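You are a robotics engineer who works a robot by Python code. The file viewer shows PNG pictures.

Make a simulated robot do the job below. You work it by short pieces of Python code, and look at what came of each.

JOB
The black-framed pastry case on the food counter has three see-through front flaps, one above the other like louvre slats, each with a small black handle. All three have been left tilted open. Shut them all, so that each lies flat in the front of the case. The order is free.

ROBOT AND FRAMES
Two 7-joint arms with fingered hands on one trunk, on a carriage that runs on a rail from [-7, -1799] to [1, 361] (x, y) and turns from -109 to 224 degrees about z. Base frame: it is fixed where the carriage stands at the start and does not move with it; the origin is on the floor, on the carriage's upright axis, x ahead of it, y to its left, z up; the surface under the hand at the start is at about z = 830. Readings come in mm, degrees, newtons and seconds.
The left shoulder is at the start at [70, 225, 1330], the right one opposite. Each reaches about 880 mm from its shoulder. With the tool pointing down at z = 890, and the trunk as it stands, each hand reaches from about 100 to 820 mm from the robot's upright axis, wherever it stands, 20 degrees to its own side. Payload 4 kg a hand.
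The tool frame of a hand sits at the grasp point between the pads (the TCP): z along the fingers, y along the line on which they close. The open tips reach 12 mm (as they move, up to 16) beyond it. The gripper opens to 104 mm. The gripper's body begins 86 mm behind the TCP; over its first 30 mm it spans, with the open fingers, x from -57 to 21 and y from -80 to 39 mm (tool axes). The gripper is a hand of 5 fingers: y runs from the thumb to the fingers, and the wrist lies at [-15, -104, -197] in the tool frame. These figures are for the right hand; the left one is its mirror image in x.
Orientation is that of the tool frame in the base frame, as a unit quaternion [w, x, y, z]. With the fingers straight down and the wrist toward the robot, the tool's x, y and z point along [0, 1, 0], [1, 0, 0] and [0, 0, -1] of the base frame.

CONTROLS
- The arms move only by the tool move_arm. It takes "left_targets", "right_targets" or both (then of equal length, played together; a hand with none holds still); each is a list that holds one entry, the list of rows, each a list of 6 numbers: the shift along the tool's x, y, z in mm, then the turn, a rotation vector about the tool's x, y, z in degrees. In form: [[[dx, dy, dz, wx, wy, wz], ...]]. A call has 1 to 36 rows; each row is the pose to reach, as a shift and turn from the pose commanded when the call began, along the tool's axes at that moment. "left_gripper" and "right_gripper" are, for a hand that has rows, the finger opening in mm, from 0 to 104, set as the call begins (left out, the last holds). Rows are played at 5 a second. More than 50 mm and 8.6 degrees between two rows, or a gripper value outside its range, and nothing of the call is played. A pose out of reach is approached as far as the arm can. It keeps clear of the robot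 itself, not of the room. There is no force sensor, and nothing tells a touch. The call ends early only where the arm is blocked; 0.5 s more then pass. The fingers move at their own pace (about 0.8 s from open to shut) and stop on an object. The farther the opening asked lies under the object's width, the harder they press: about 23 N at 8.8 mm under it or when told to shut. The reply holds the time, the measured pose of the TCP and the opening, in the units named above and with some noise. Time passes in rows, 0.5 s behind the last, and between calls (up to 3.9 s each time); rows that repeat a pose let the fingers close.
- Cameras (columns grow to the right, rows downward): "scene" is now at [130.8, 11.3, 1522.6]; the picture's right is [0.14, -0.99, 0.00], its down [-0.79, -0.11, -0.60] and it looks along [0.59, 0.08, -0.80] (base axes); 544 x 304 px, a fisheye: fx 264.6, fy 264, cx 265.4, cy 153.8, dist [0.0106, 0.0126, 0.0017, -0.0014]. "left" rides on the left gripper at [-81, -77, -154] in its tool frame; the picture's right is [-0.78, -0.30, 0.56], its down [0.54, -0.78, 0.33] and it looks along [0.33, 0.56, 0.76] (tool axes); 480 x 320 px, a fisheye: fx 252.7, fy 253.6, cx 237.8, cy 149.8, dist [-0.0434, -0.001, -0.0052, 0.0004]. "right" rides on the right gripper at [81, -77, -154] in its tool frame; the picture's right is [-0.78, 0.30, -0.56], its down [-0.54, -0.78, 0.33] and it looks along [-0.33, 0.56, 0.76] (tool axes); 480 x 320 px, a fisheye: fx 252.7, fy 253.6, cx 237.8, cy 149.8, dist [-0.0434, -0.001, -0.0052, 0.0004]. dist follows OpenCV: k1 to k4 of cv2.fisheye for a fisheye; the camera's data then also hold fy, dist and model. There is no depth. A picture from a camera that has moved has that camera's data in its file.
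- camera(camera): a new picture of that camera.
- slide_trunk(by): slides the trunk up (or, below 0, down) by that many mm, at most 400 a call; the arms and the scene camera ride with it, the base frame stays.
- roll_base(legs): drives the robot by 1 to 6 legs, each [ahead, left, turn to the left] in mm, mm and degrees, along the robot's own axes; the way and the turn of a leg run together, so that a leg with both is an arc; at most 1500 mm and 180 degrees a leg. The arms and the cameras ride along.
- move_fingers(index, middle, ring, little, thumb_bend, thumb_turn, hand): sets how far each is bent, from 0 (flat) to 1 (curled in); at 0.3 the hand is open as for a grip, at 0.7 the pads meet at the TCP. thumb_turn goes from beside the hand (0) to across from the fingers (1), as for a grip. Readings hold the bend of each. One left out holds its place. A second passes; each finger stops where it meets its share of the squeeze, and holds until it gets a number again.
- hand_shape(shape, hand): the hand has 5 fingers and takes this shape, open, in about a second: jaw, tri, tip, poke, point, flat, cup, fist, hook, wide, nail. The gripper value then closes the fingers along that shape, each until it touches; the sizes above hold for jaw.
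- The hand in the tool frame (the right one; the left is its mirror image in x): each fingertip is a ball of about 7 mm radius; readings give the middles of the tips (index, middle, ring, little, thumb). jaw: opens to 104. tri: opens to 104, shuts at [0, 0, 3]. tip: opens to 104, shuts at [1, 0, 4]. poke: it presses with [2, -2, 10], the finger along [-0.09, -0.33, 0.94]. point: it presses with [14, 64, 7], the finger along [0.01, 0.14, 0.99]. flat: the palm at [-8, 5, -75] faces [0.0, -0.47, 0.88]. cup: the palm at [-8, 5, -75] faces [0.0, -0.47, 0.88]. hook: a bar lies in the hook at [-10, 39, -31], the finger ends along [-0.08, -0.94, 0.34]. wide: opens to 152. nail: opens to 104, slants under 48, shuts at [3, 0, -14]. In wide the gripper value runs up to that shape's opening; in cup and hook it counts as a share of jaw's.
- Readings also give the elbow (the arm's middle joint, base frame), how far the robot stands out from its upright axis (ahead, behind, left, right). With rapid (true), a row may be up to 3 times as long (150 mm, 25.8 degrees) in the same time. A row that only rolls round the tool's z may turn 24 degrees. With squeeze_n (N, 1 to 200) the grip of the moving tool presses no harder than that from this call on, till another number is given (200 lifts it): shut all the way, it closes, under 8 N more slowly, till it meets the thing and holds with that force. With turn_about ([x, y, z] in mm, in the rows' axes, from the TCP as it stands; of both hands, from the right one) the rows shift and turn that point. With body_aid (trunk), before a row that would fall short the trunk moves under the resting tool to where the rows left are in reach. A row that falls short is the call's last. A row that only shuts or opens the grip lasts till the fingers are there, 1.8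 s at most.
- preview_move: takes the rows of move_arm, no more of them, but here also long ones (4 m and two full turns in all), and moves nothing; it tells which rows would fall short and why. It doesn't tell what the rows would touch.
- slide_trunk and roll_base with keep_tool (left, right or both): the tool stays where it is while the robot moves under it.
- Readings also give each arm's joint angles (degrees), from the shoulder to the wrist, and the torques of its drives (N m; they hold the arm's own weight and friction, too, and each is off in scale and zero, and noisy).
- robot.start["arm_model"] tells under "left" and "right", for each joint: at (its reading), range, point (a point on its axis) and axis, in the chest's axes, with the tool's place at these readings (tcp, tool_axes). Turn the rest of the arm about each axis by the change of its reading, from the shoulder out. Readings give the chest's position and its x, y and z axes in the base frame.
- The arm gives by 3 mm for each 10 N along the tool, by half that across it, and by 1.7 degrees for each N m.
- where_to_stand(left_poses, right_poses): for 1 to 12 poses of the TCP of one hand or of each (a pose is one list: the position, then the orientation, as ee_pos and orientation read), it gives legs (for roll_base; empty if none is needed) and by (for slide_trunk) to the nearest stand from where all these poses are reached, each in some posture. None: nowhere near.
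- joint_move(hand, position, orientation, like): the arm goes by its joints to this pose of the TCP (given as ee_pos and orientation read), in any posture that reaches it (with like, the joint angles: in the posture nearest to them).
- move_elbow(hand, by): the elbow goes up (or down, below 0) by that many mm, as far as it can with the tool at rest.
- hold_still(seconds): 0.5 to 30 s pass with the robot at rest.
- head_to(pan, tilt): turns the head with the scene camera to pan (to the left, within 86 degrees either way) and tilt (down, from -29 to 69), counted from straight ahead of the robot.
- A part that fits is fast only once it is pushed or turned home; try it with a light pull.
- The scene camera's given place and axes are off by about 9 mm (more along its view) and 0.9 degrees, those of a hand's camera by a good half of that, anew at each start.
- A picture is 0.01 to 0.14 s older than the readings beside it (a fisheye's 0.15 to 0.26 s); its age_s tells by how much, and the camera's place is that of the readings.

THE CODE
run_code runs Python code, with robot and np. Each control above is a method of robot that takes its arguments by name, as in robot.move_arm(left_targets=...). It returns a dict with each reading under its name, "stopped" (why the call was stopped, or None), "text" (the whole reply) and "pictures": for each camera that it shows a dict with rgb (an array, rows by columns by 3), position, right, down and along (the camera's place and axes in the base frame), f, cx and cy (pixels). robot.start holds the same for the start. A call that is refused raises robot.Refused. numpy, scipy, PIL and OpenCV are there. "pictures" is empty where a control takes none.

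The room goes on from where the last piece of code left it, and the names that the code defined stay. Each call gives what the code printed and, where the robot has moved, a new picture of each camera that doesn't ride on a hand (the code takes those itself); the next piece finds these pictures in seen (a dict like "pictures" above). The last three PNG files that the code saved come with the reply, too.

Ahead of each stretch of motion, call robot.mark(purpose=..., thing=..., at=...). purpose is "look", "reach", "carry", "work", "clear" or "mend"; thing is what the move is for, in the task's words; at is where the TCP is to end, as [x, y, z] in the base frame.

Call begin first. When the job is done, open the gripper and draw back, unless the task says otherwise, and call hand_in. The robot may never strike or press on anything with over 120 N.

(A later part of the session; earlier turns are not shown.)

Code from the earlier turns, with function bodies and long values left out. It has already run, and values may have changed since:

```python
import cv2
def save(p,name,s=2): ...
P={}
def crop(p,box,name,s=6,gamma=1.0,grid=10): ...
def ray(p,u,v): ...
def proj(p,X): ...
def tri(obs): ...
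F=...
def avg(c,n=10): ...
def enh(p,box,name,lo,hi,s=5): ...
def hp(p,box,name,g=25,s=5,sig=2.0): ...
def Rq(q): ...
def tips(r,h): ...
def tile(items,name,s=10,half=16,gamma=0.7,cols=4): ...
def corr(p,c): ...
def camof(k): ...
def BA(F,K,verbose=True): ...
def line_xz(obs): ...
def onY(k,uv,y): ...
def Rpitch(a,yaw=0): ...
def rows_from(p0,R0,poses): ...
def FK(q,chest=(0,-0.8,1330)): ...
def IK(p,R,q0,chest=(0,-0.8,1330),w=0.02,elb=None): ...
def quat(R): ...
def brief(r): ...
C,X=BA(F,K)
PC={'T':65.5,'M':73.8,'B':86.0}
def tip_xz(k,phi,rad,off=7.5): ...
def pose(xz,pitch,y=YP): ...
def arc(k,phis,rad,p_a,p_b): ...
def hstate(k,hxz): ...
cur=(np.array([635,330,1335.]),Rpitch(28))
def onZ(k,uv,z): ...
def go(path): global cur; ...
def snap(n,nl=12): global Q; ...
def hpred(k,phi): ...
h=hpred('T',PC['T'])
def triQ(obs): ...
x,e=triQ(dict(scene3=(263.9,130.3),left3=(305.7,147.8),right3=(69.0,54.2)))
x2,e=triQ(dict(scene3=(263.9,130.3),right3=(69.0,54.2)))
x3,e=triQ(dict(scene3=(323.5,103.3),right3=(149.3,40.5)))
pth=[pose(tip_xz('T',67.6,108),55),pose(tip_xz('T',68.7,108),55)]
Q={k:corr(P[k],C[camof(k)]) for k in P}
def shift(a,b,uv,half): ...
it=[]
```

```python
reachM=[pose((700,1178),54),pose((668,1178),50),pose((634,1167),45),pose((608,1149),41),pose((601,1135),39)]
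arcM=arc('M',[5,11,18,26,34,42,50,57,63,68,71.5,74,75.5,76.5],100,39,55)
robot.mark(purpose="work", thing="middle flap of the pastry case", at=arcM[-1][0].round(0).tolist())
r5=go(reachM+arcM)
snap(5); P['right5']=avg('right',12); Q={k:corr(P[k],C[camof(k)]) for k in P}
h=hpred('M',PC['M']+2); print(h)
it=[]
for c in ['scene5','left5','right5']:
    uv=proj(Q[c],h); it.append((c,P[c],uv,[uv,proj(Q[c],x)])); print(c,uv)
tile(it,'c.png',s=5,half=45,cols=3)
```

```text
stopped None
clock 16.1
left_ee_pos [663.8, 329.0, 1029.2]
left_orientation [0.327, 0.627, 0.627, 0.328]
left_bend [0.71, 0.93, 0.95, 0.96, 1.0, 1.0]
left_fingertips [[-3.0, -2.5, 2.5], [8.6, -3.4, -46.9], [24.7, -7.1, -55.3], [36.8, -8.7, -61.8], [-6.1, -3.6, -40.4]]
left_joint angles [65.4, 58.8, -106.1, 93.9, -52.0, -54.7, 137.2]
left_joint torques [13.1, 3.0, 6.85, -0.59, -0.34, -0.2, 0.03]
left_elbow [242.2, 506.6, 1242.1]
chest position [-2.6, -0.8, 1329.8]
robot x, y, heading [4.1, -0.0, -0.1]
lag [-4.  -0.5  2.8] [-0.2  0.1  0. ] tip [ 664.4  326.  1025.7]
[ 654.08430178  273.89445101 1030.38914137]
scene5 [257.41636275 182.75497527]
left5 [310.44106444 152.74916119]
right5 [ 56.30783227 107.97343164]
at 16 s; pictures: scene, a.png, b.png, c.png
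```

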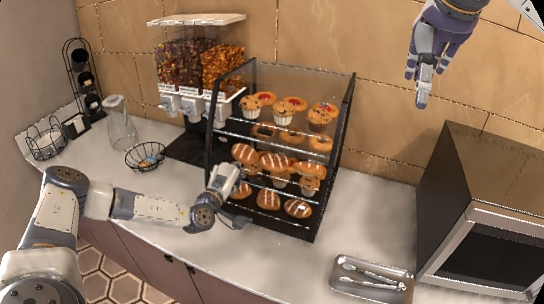

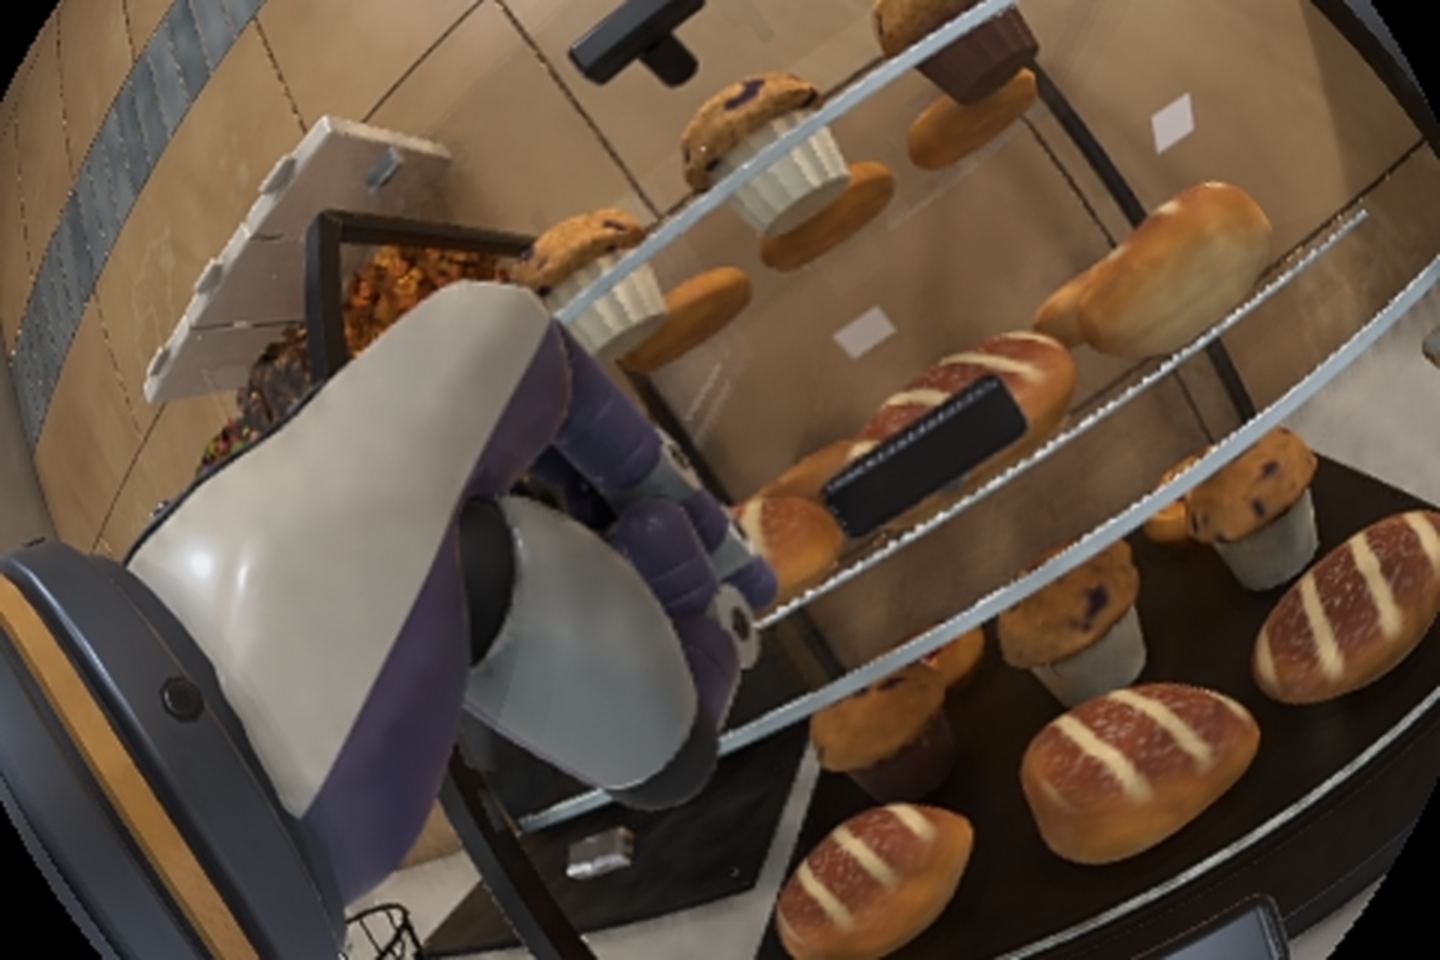

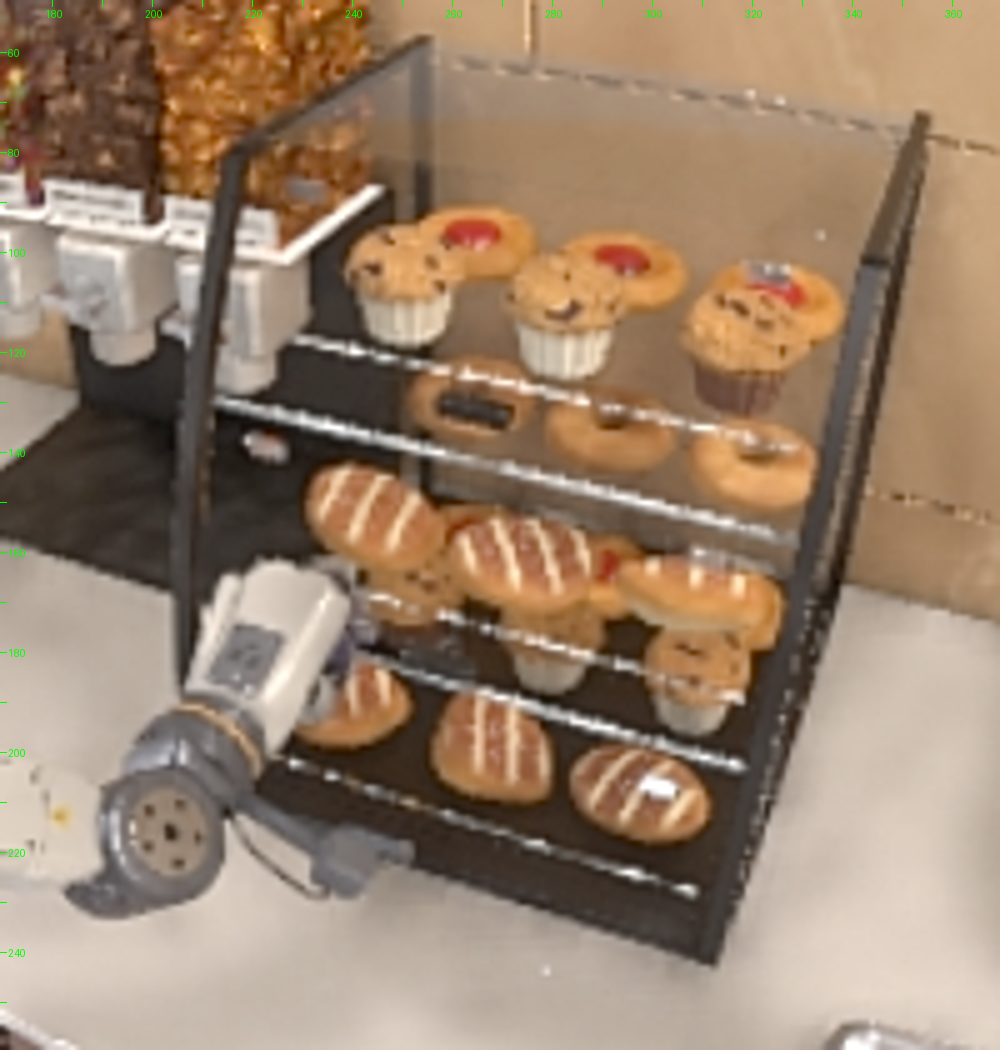

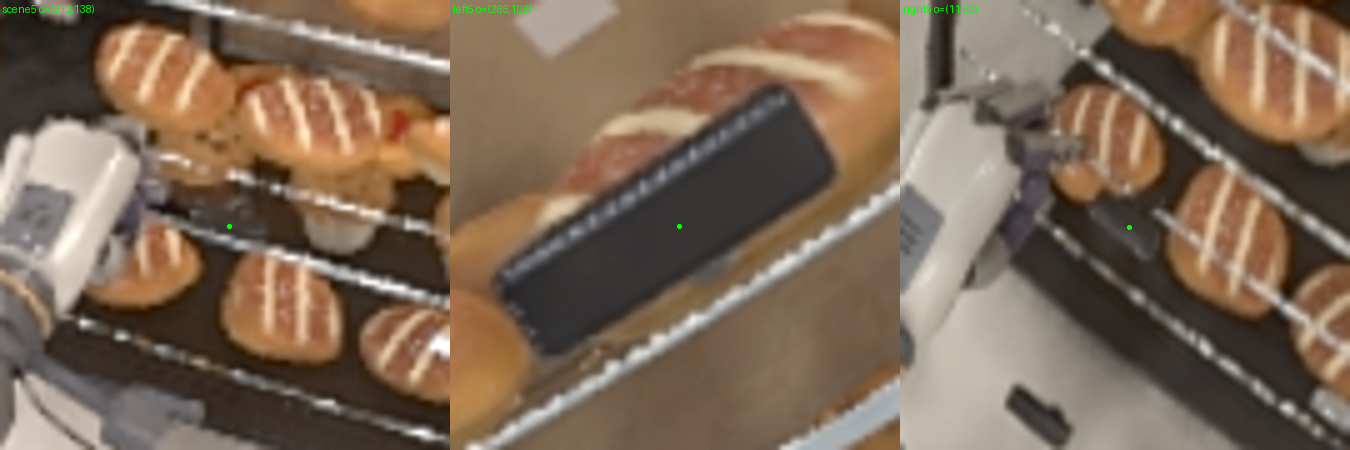

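```python
reachB=[pose((650,1030),54),pose((620,1028),50),pose((590,1015),46),pose((568,995),42),pose((560,977),40)]
arcB=arc('B',[15,21,28,36,44,52,60,68,74,79,83,85.5,87.2,88.3],98,40,52)
print(robot.preview_move(left_targets=[rows_from(*cur,reachB+arcB)])['text'])
robot.mark(purpose="work", thing="bottom flap of the pastry case", at=arcB[-1][0].round(0).tolist())
r6=go(reachB+arcB)
snap(6); P['right6']=avg('right',12); Q={k:corr(P[k],C[camof(k)]) for k in P}
h=hpred('B',PC['B']+1); print(h, 'cmd tip',tip_xz('B',88.3,98))
it=[]
for c in ['scene6','left6','right6']:
    uv=proj(Q[c],h); it.append((c,P[c],uv,[uv])); print(c,uv)
tile(it,'c.png',s=5,half=45,cols=3)
```

```text
every row is in reach
left fingertips at the last pose, as now bent (base frame): [[647.0, 326.0, 880.0], [608.0, 338.0, 909.0], [599.0, 354.0, 912.0], [593.0, 366.0, 914.0], [613.0, 323.0, 906.0]]
stopped None
clock 20.4
left_ee_pos [645.2, 330.3, 885.5]
left_orientation [0.309, 0.638, 0.635, 0.308]
left_bend [0.74, 0.93, 0.95, 0.96, 1.0, 1.0]
left_fingertips [[-4.2, -6.8, -1.4], [8.6, -3.4, -46.9], [24.7, -7.1, -55.3], [36.8, -8.7, -61.8], [-6.1, -3.6, -40.4]]
left_joint angles [52.8, 46.8, -109.3, 73.4, -60.4, -59.5, 151.5]
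left_joint torques [14.89, 4.75, 5.94, -0.33, -0.48, -0.69, 0.13]
left_elbow [261.3, 460.7, 1176.9]
chest position [-1.1, 0.2, 1328.6]
robot x, y, heading [4.1, -0.0, -0.1]
lag [-1.9  0.8  2.2] [ 0.3 -0.2  0.2] tip [639.9 326.1 881. ]
[631.55788885 274.92570897 885.31427086] cmd tip [649.59600913 881.26563054]
scene6 [254.74913407 219.34874048]
left6 [311.41762133 156.39763656]
right6 [ 55.07914437 138.380807  ]
at 20 s; pictures: scene, a.png, b.png, c.png
```

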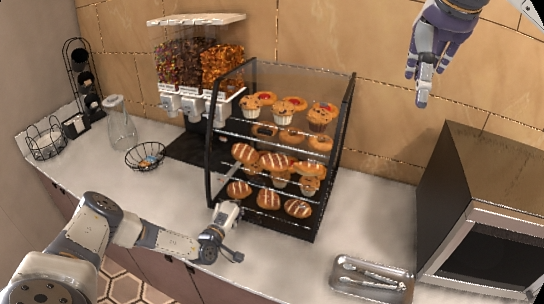

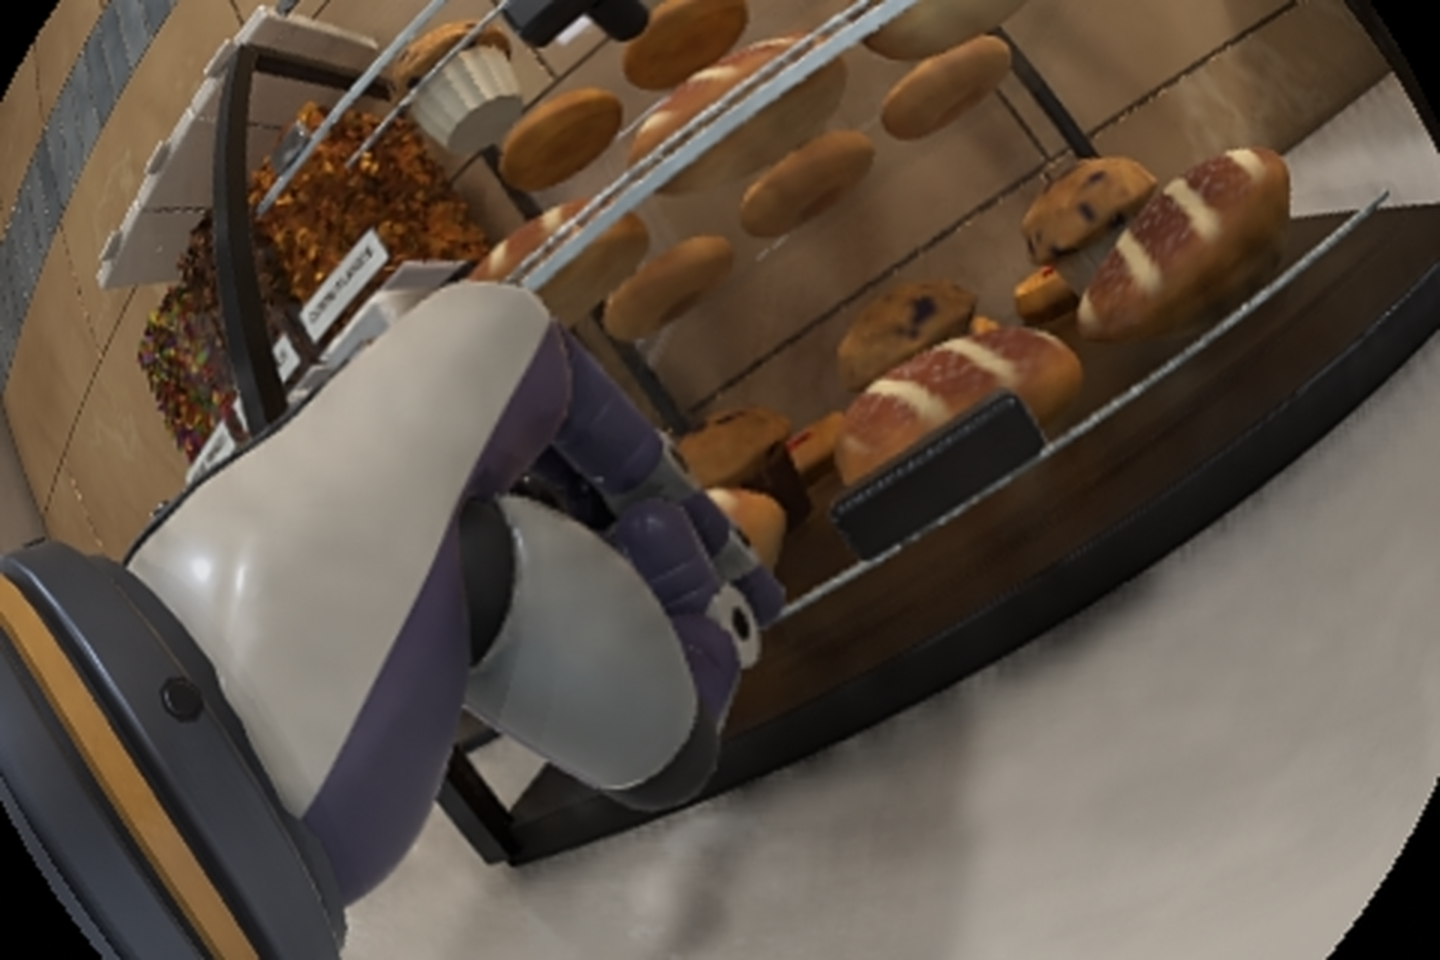

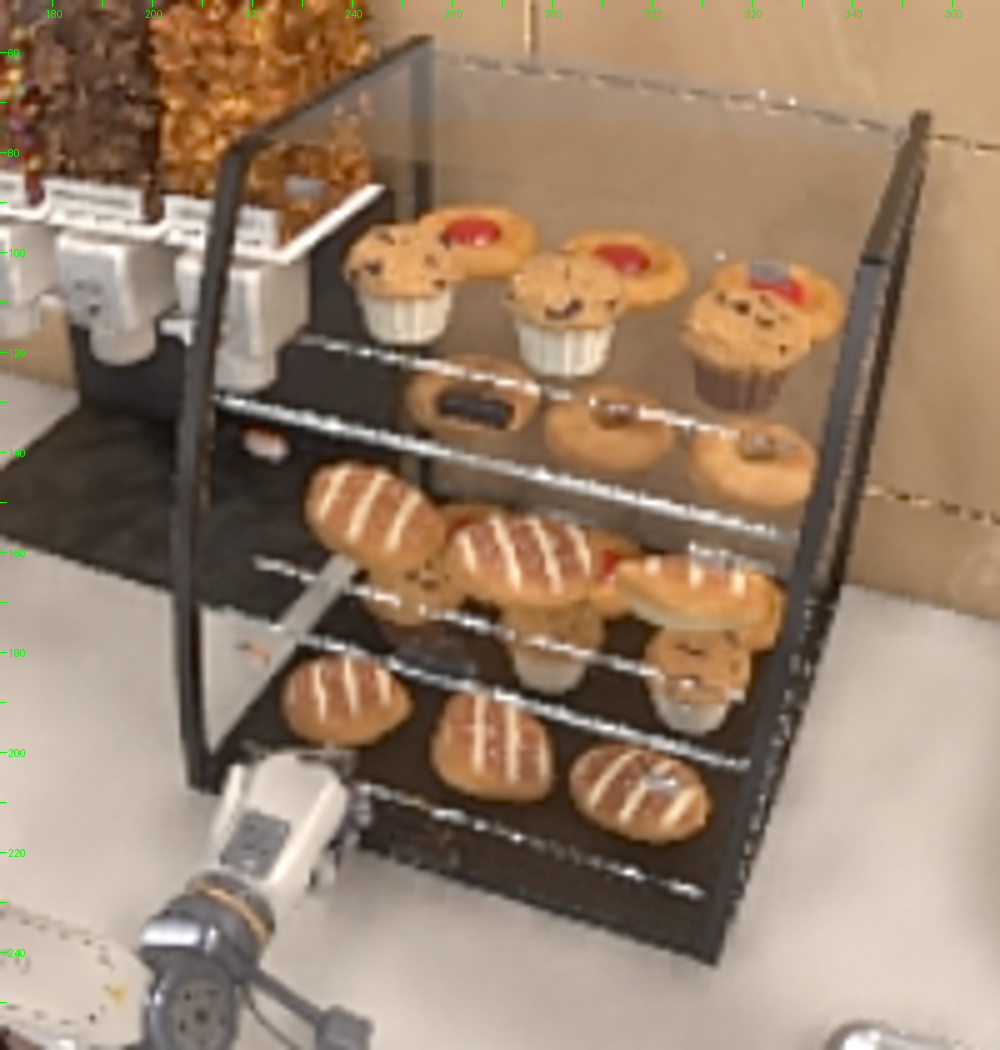

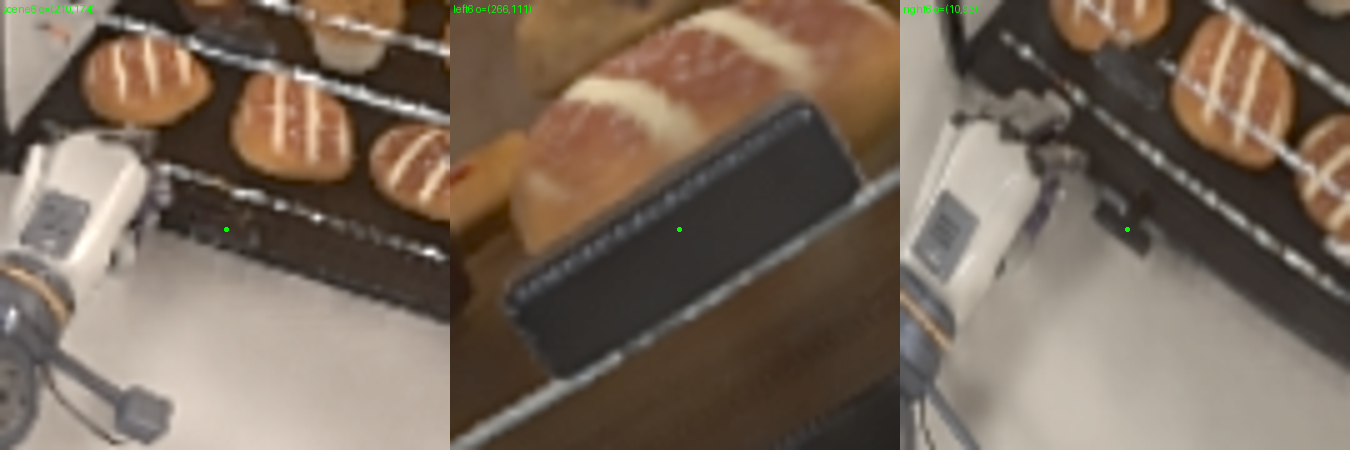

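```python
xb,e=triQ(dict(left6=(312.4,158.3),right6=(54.2,138.4))); print('B',xb.round(1),e,np.round(hstate('B',xb[[0,2]]),1))
xm,e=triQ(dict(left5=(307.7,151.6),right5=(55.2,107.8),scene5=(256.7,181.3))); print('M',xm.round(1),e,np.round(hstate('M',xm[[0,2]]),1))
for c,uv in [('left6',(167.5,286.5))]: print('foot L',onZ(c,uv,833).round(1),onY(c,uv,470).round(1))
print('base front bottom edge', [onZ('left6',uv,833).round(1) for uv in [(260,262.5),(350,206),(440,139)]])
print('base front bottom edge right cam', [onZ('right6',uv,833).round(1) for uv in [(80,155.5),(100,169)]])
crop(P['right6'],(15,35,135,180),'a.png',7,0.6)
crop(P['left6'],(230,90,400,290),'b.png',5,0.5)
```

```text
B [629.8 276.1 884.7] [[-2.0, 0.6], [0.3, 0.3]] [99.  72.3 86. ]
M [ 653.   275.6 1033.4] [[-2.0, -1.0], [0.3, -0.5], [0.0, 0.8]] [99.  61.  74.7]
foot L [653.7 482.4 833. ] [643.8 470.  837.8]
base front bottom edge [array([633. , 351.5, 833. ]), array([647.9, 271.5, 833. ]), array([651.1, 180. , 833. ])]
base front bottom edge right cam [array([649.3, 188.8, 833. ]), array([650. , 110.8, 833. ])]
at 20 s; pictures: a.png, b.png
```

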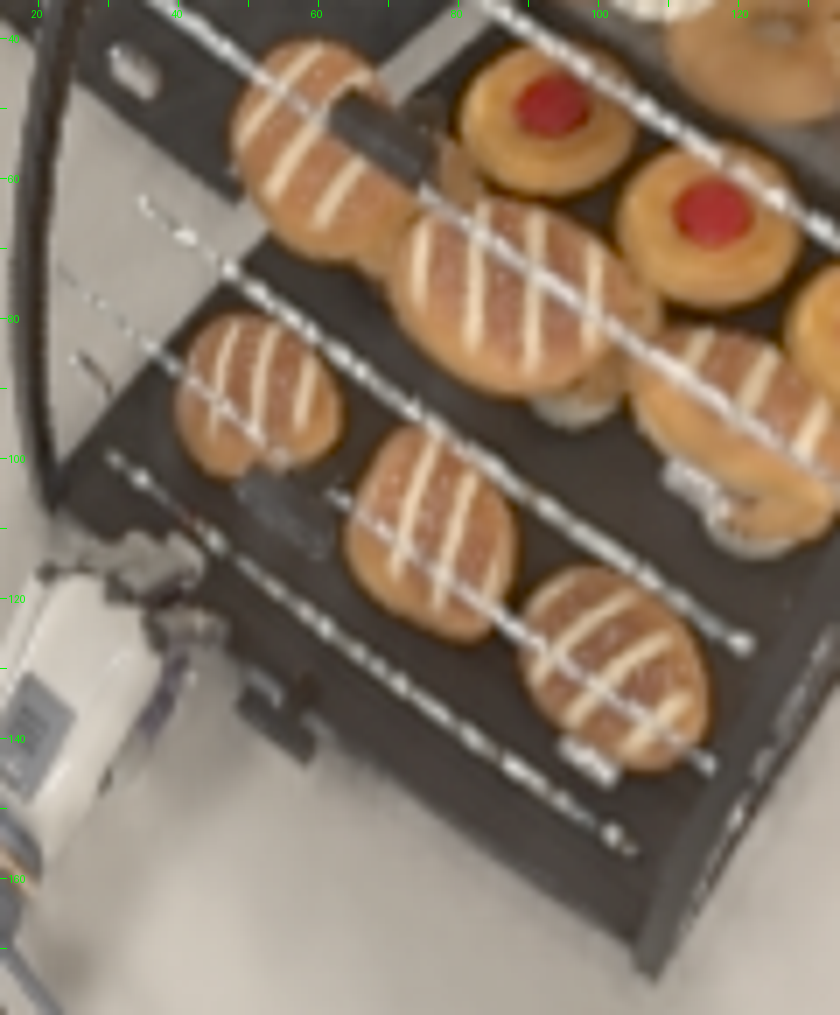

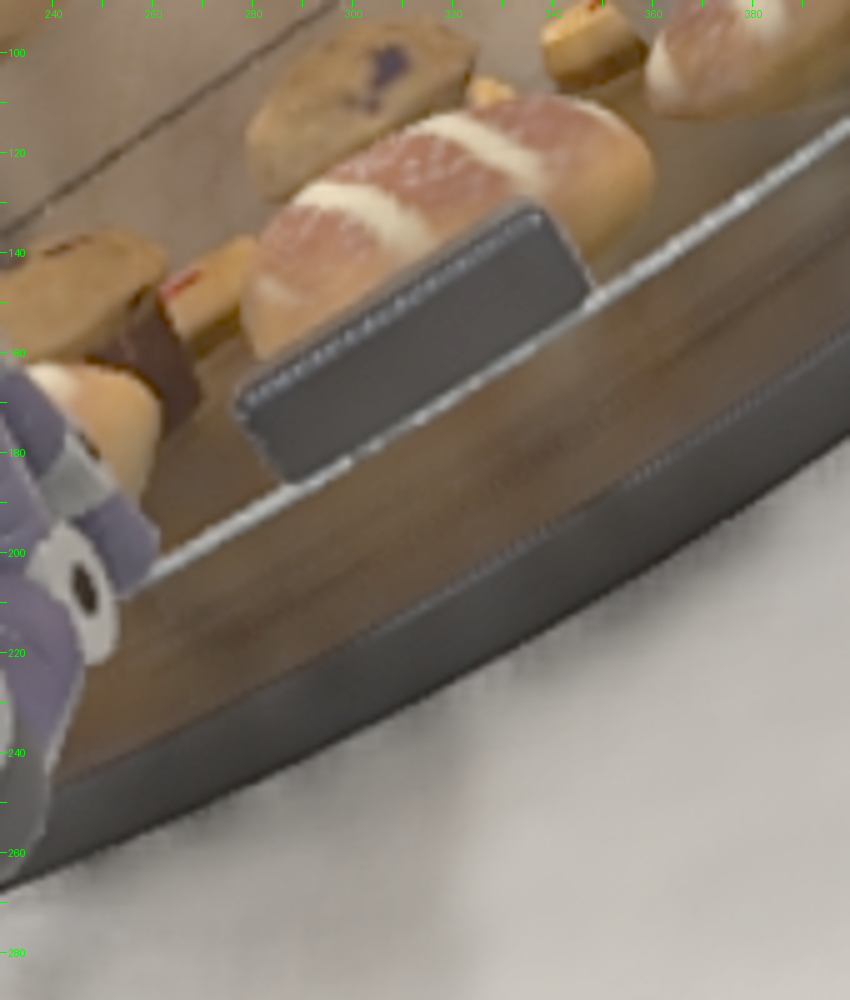

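```python
back=[pose((635,883),52),pose((612,893),51),pose((582,915),50),pose((552,945),48),pose((526,980),46),pose((508,1010),45),pose((500,1026),45)]
print(robot.preview_move(left_targets=[rows_from(*cur,back)])['text'])
robot.mark(purpose="clear", thing="flaps of the pastry case", at=back[-1][0].round(0).tolist())
r7=go(back)
r8=robot.hand_shape(shape='jaw',hand='left'); print(r8['left_finger_gap'],r8['left_shape'],r8['stopped'])
snap(7); P['right7']=avg('right',12); Q={k:corr(P[k],C[camof(k)]) for k in P}
it=[]
for c in ['scene7','right7','left7']:
    for n,xx in [('T',x),('M',xm),('B',xb)]:
        uv=proj(Q[c],xx); it.append((c+n,P[c],uv,[uv])); print(c,n,uv.round(1))
tile(it,'c.png',s=7,half=25,cols=3,gamma=0.55)
```

```text
every row is in reach
left fingertips at the last pose, as now bent (base frame): [[492.0, 325.0, 1024.0], [462.0, 338.0, 1059.0], [454.0, 354.0, 1062.0], [448.0, 366.0, 1066.0], [467.0, 323.0, 1055.0]]
stopped None
clock 22.4
left_ee_pos [498.4, 331.9, 1029.4]
left_orientation [0.271, 0.653, 0.654, 0.27]
left_bend [0.71, 0.93, 0.95, 0.96, 1.0, 1.0]
left_fingertips [[-2.1, 1.2, 3.0], [8.6, -3.4, -46.9], [24.7, -7.1, -55.3], [36.8, -8.7, -61.8], [-6.1, -3.6, -40.4]]
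left_joint angles [60.0, 79.9, -109.2, 125.1, -49.6, -59.4, 125.5]
left_joint torques [7.69, 5.89, 5.97, 1.99, -0.9, -0.45, 0.12]
left_elbow [134.2, 557.2, 1286.0]
chest position [-0.3, 0.2, 1329.5]
robot x, y, heading [4.1, -0.0, -0.1]
lag [0.6 2.4 1.1] [ 0.  -0.  -0.1] tip [ 501.4  329.8 1028.1]
95.0 jaw None
scene7 T [264.  131.3]
scene7 M [256.5 182.2]
scene7 B [254.1 220. ]
right7 T [69.8 54.7]
right7 M [ 55.3 108. ]
right7 B [ 54.4 139.3]
left7 T [239.6  28.5]
left7 M [299.6 112. ]
left7 B [356.3 206.4]
at 23 s; pictures: scene, a.png, b.png, c.png
```

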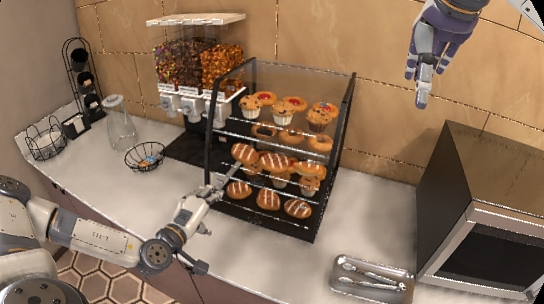

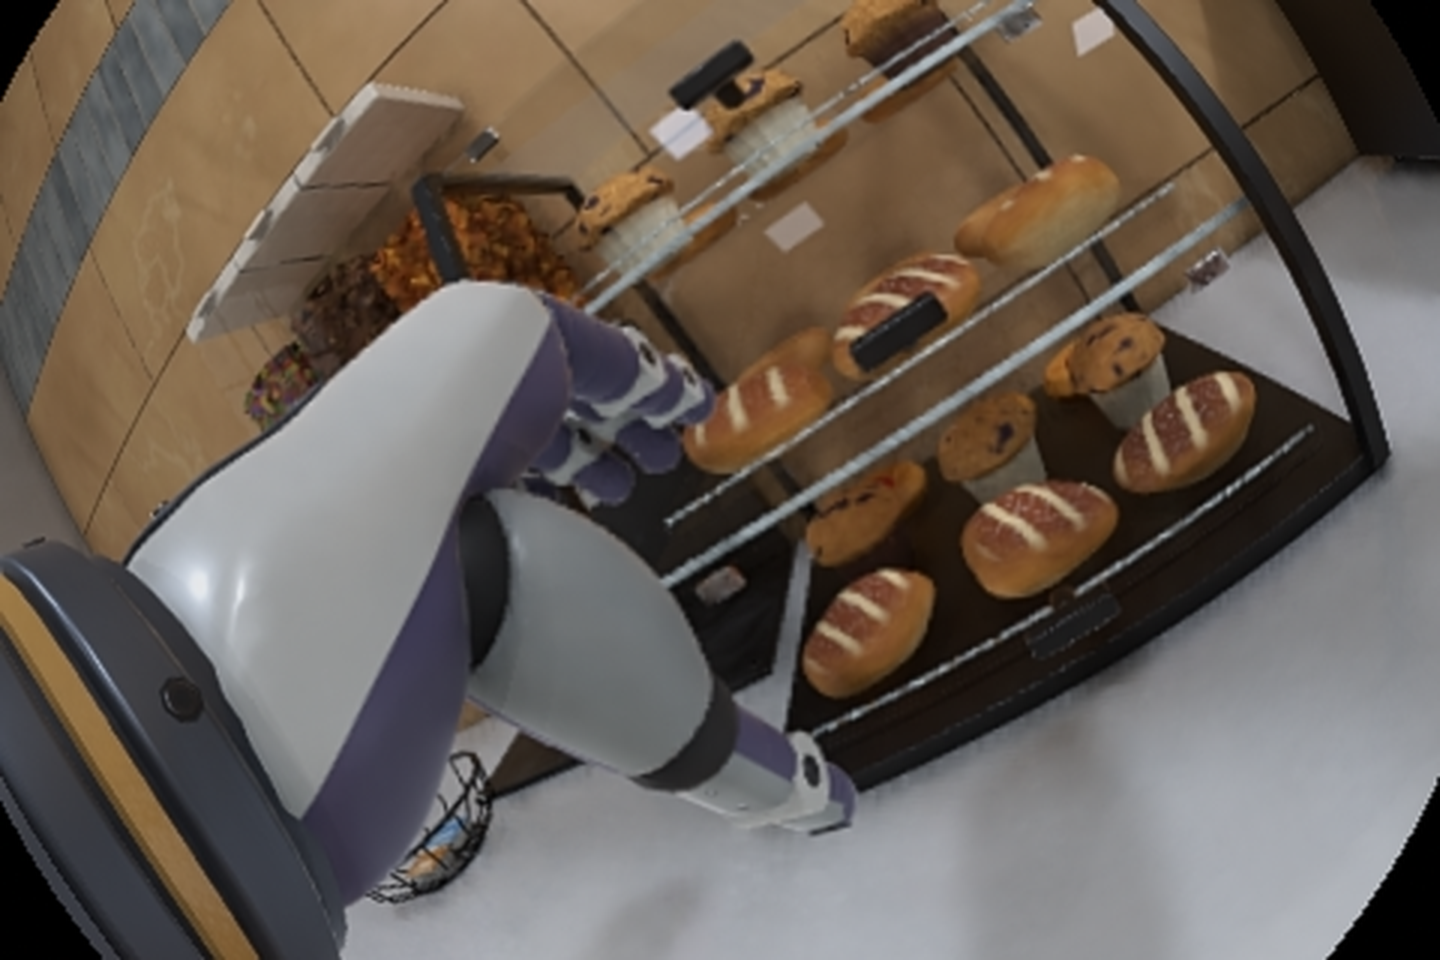

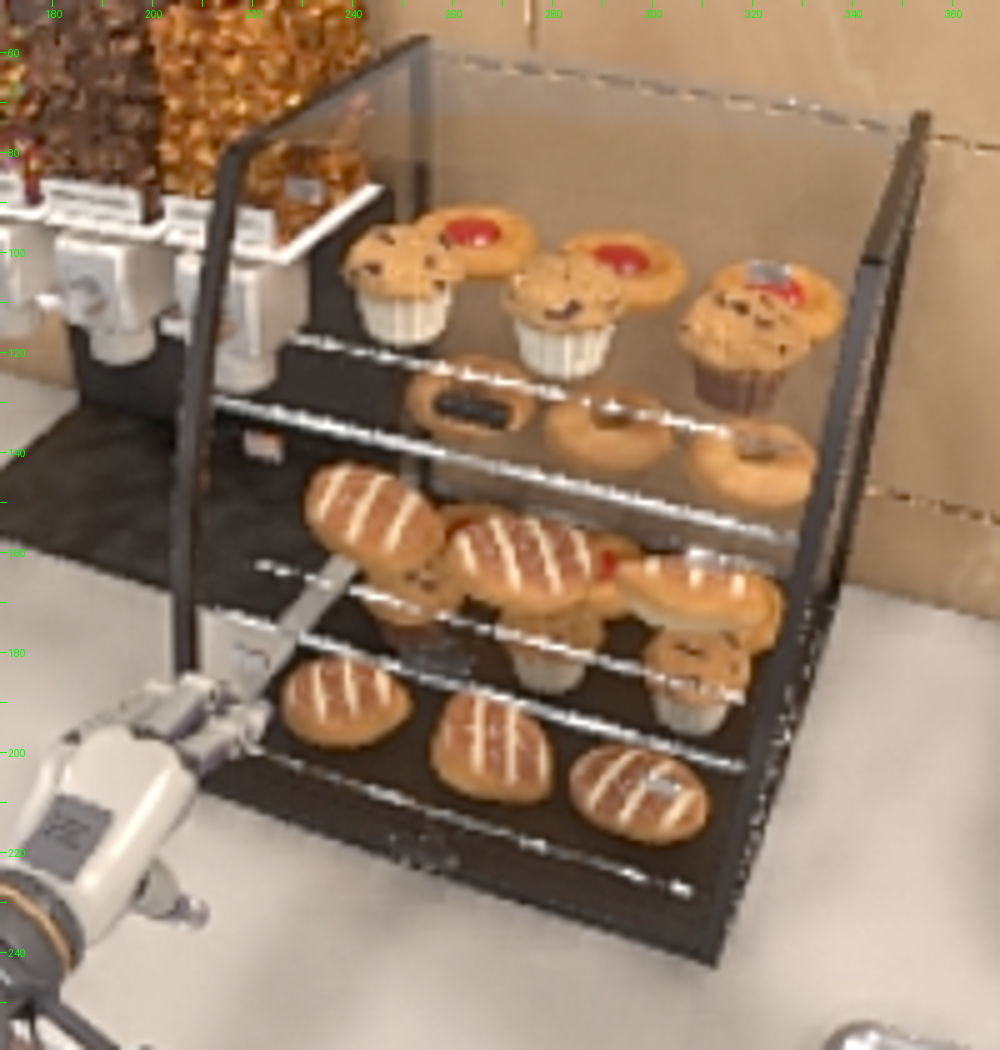

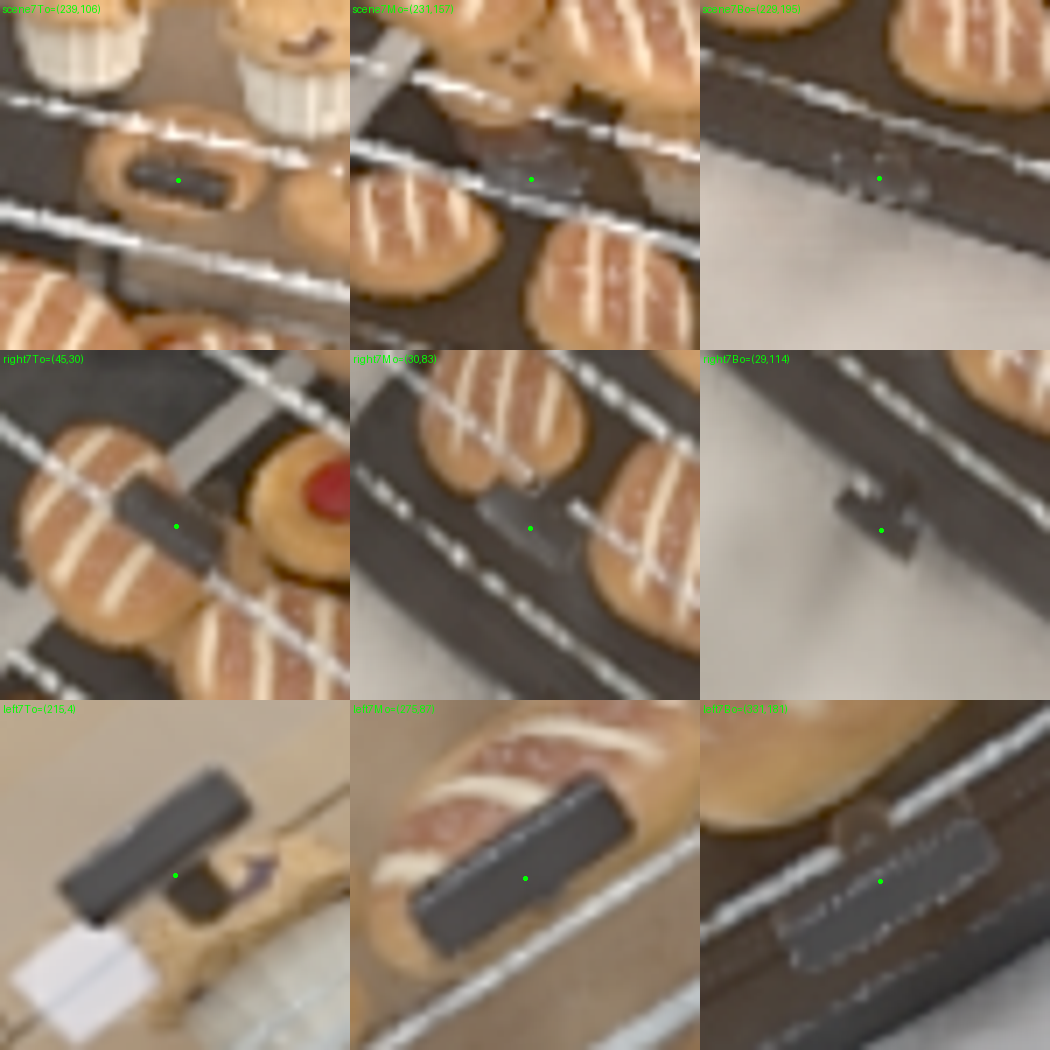

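```python
for n,o in [('T',dict(scene7=(263.9,131.4),right7=(69.1,54.4),left7=(236.7,24.6))),('M',dict(scene7=(256.6,181.6),right7=(55.0,107.9),left7=(299.2,110.2))),('B',dict(scene7=(254.2,219.8),right7=(53.8,138.5),left7=(357.4,208.3)))]:
    xx,e=triQ(o); print(n,xx.round(1),e,np.round(hstate(n,xx[[0,2]]),1),'front plane',PC[n])
save(P['scene7'],'a.png',3)
```

```text
T [ 701.7  273.8 1183.1] [[-0.1, -0.7], [-0.4, 0.5], [0.9, 0.2]] [104.7  51.4  64.4] front plane 65.5
M [ 651.9  275.  1036.1] [[-0.1, 0.2], [0.2, 0.0], [-0.4, -0.1]] [97.2 59.7 73.7] front plane 73.8
B [631.3 277.7 881.7] [[-0.3, 0.3], [0.6, 0.5], [-1.5, -0.3]] [101.4  73.6  87. ] front plane 86.0
at 23 s; pictures: a.png
```

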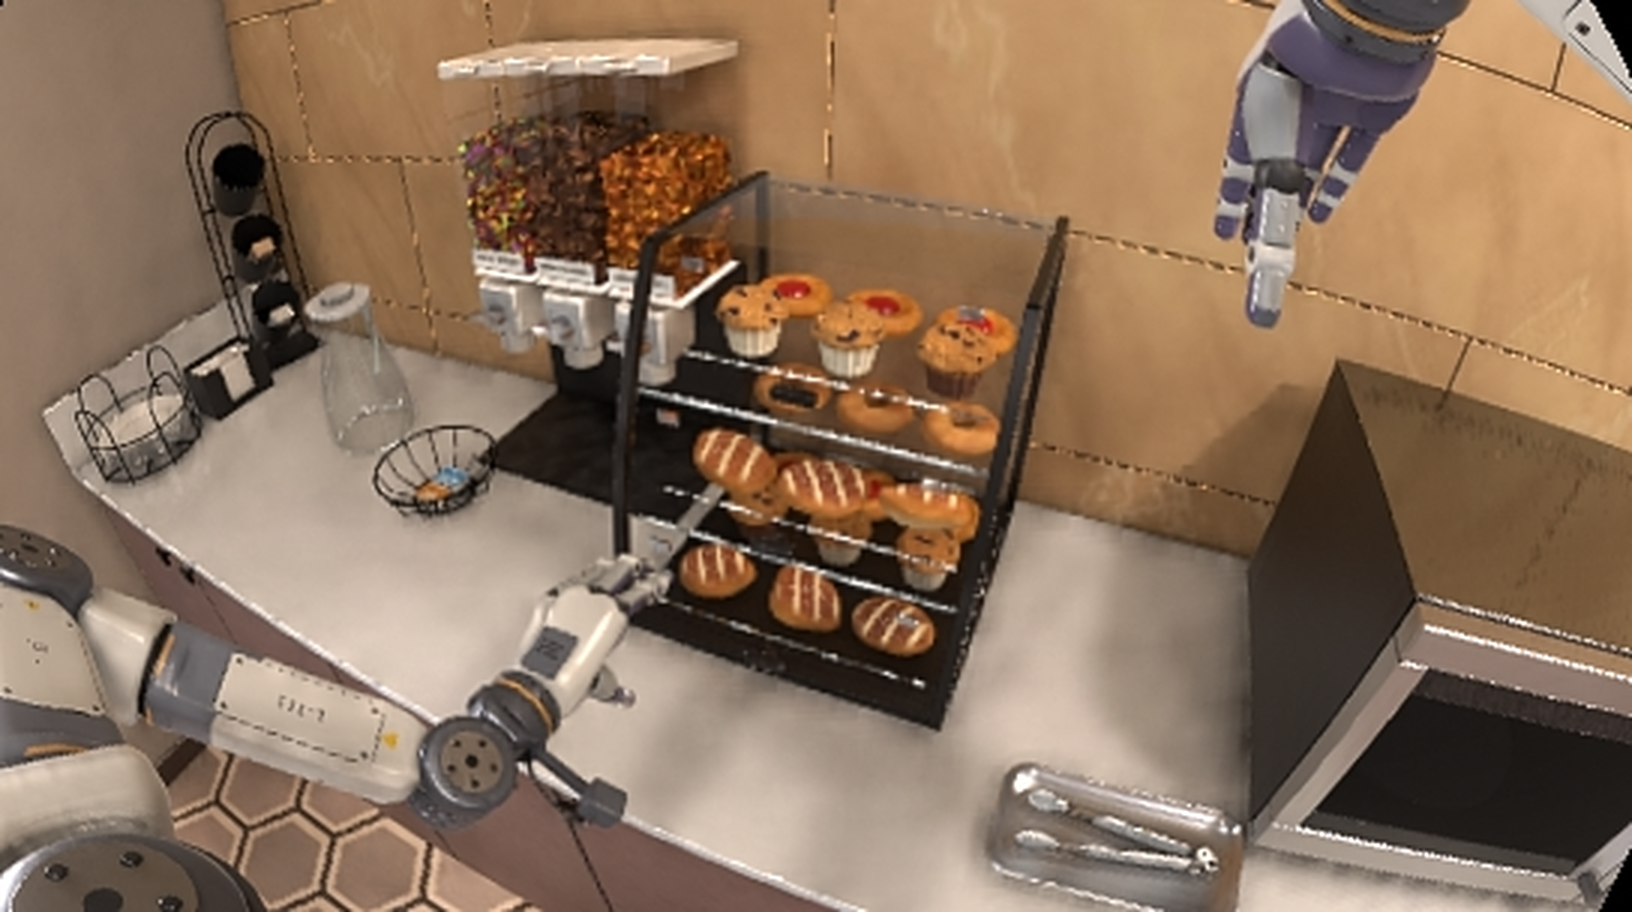

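```python
def gray(k): return P[k]['f32'].mean(2).astype(np.float32)
def lk(a,b,uv,half):
    A=cv2.GaussianBlur(gray(a),(0,0),0.7);B=cv2.GaussianBlur(gray(b),(0,0),0.7)
    T=cv2.getRectSubPix(A,(2*half[0]+1,2*half[1]+1),uv); T=(T-T.mean())/T.std()
    def f(d):
        S=cv2.getRectSubPix(B,(2*half[0]+1,2*half[1]+1),(uv[0]+d[0],uv[1]+d[1])); return ((S-S.mean())/S.std()-T).ravel()
    best=min(((np.sum(f((i,j))**2),i,j) for i in np.arange(-2,2.01,.05) for j in np.arange(-2,2.01,.05)))
    return np.round(best[1:],2)
for a,b in [('right3','right4'),('right4','right7'),('right3','right7')]:
    print(a,b,'top handle',lk(a,b,(68.,53.),(7,5)),'static',lk(a,b,(93.,49.),(8,8)),lk(a,b,(86.,77.),(9,9)),lk(a,b,(60.,62.),(5,5)))
print('mid',lk('right5','right7',(55.,105.),(8,6)),'static',lk('right5','right7',(75.,110.),(8,8)))
print('bottom',lk('right6','right7',(55.,138.),(7,7)),'static',lk('right6','right7',(75.,110.),(8,8)),lk('right6','right7',(106.,170.),(8,8)))
# top handle as seen from the middle-flap pose, against the model
for c,uv in [('left5',(212.5,10.)),('left7',(236.7,24.6))]: print(c,uv,proj(Q[c],x).round(1))
for k in ['TL','tL','MR','BR','BL','cR']: print(k,proj(Q['left7'],X[k]).round(1))
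print('seen: TL (160.5,47.8) tL (141,61) MR (338.5,7) BR (402,89.5) BL (239.5,194.5) cR (460,153)')
```

```text
right3 right4 top handle [ 0.7  -0.35] static [ 0.3  -0.15] [ 0.3 -0.3] [ 0.5 -0.4]
right4 right7 top handle [-0.65  0.1 ] static [-0.35  0.05] [-0.4  0.3] [-0.85  0.65]
right3 right7 top handle [ 0.  -0.2] static [-0.05 -0.1 ] [-0.05  0.  ] [-0.35  0.15]
mid [-0.6  0. ] static [-0.2   0.25]
bottom [0.15 0.65] static [-0.15  0.2 ] [-0.1   0.25]
left5 (212.5, 10.0) [215.5  14. ]
left7 (236.7, 24.6) [239.6  28.5]
TL [160.   47.7]
tL [141.9  59.2]
MR [338.5   5.1]
BR [401.3  88.5]
BL [239.6 194.7]
cR [459.  153.1]
seen: TL (160.5,47.8) tL (141,61) MR (338.5,7) BR (402,89.5) BL (239.5,194.5) cR (460,153)
at 23 s; pictures: none, as the robot has not moved
```

Request:
hand_in()

```text
Handed in.
```

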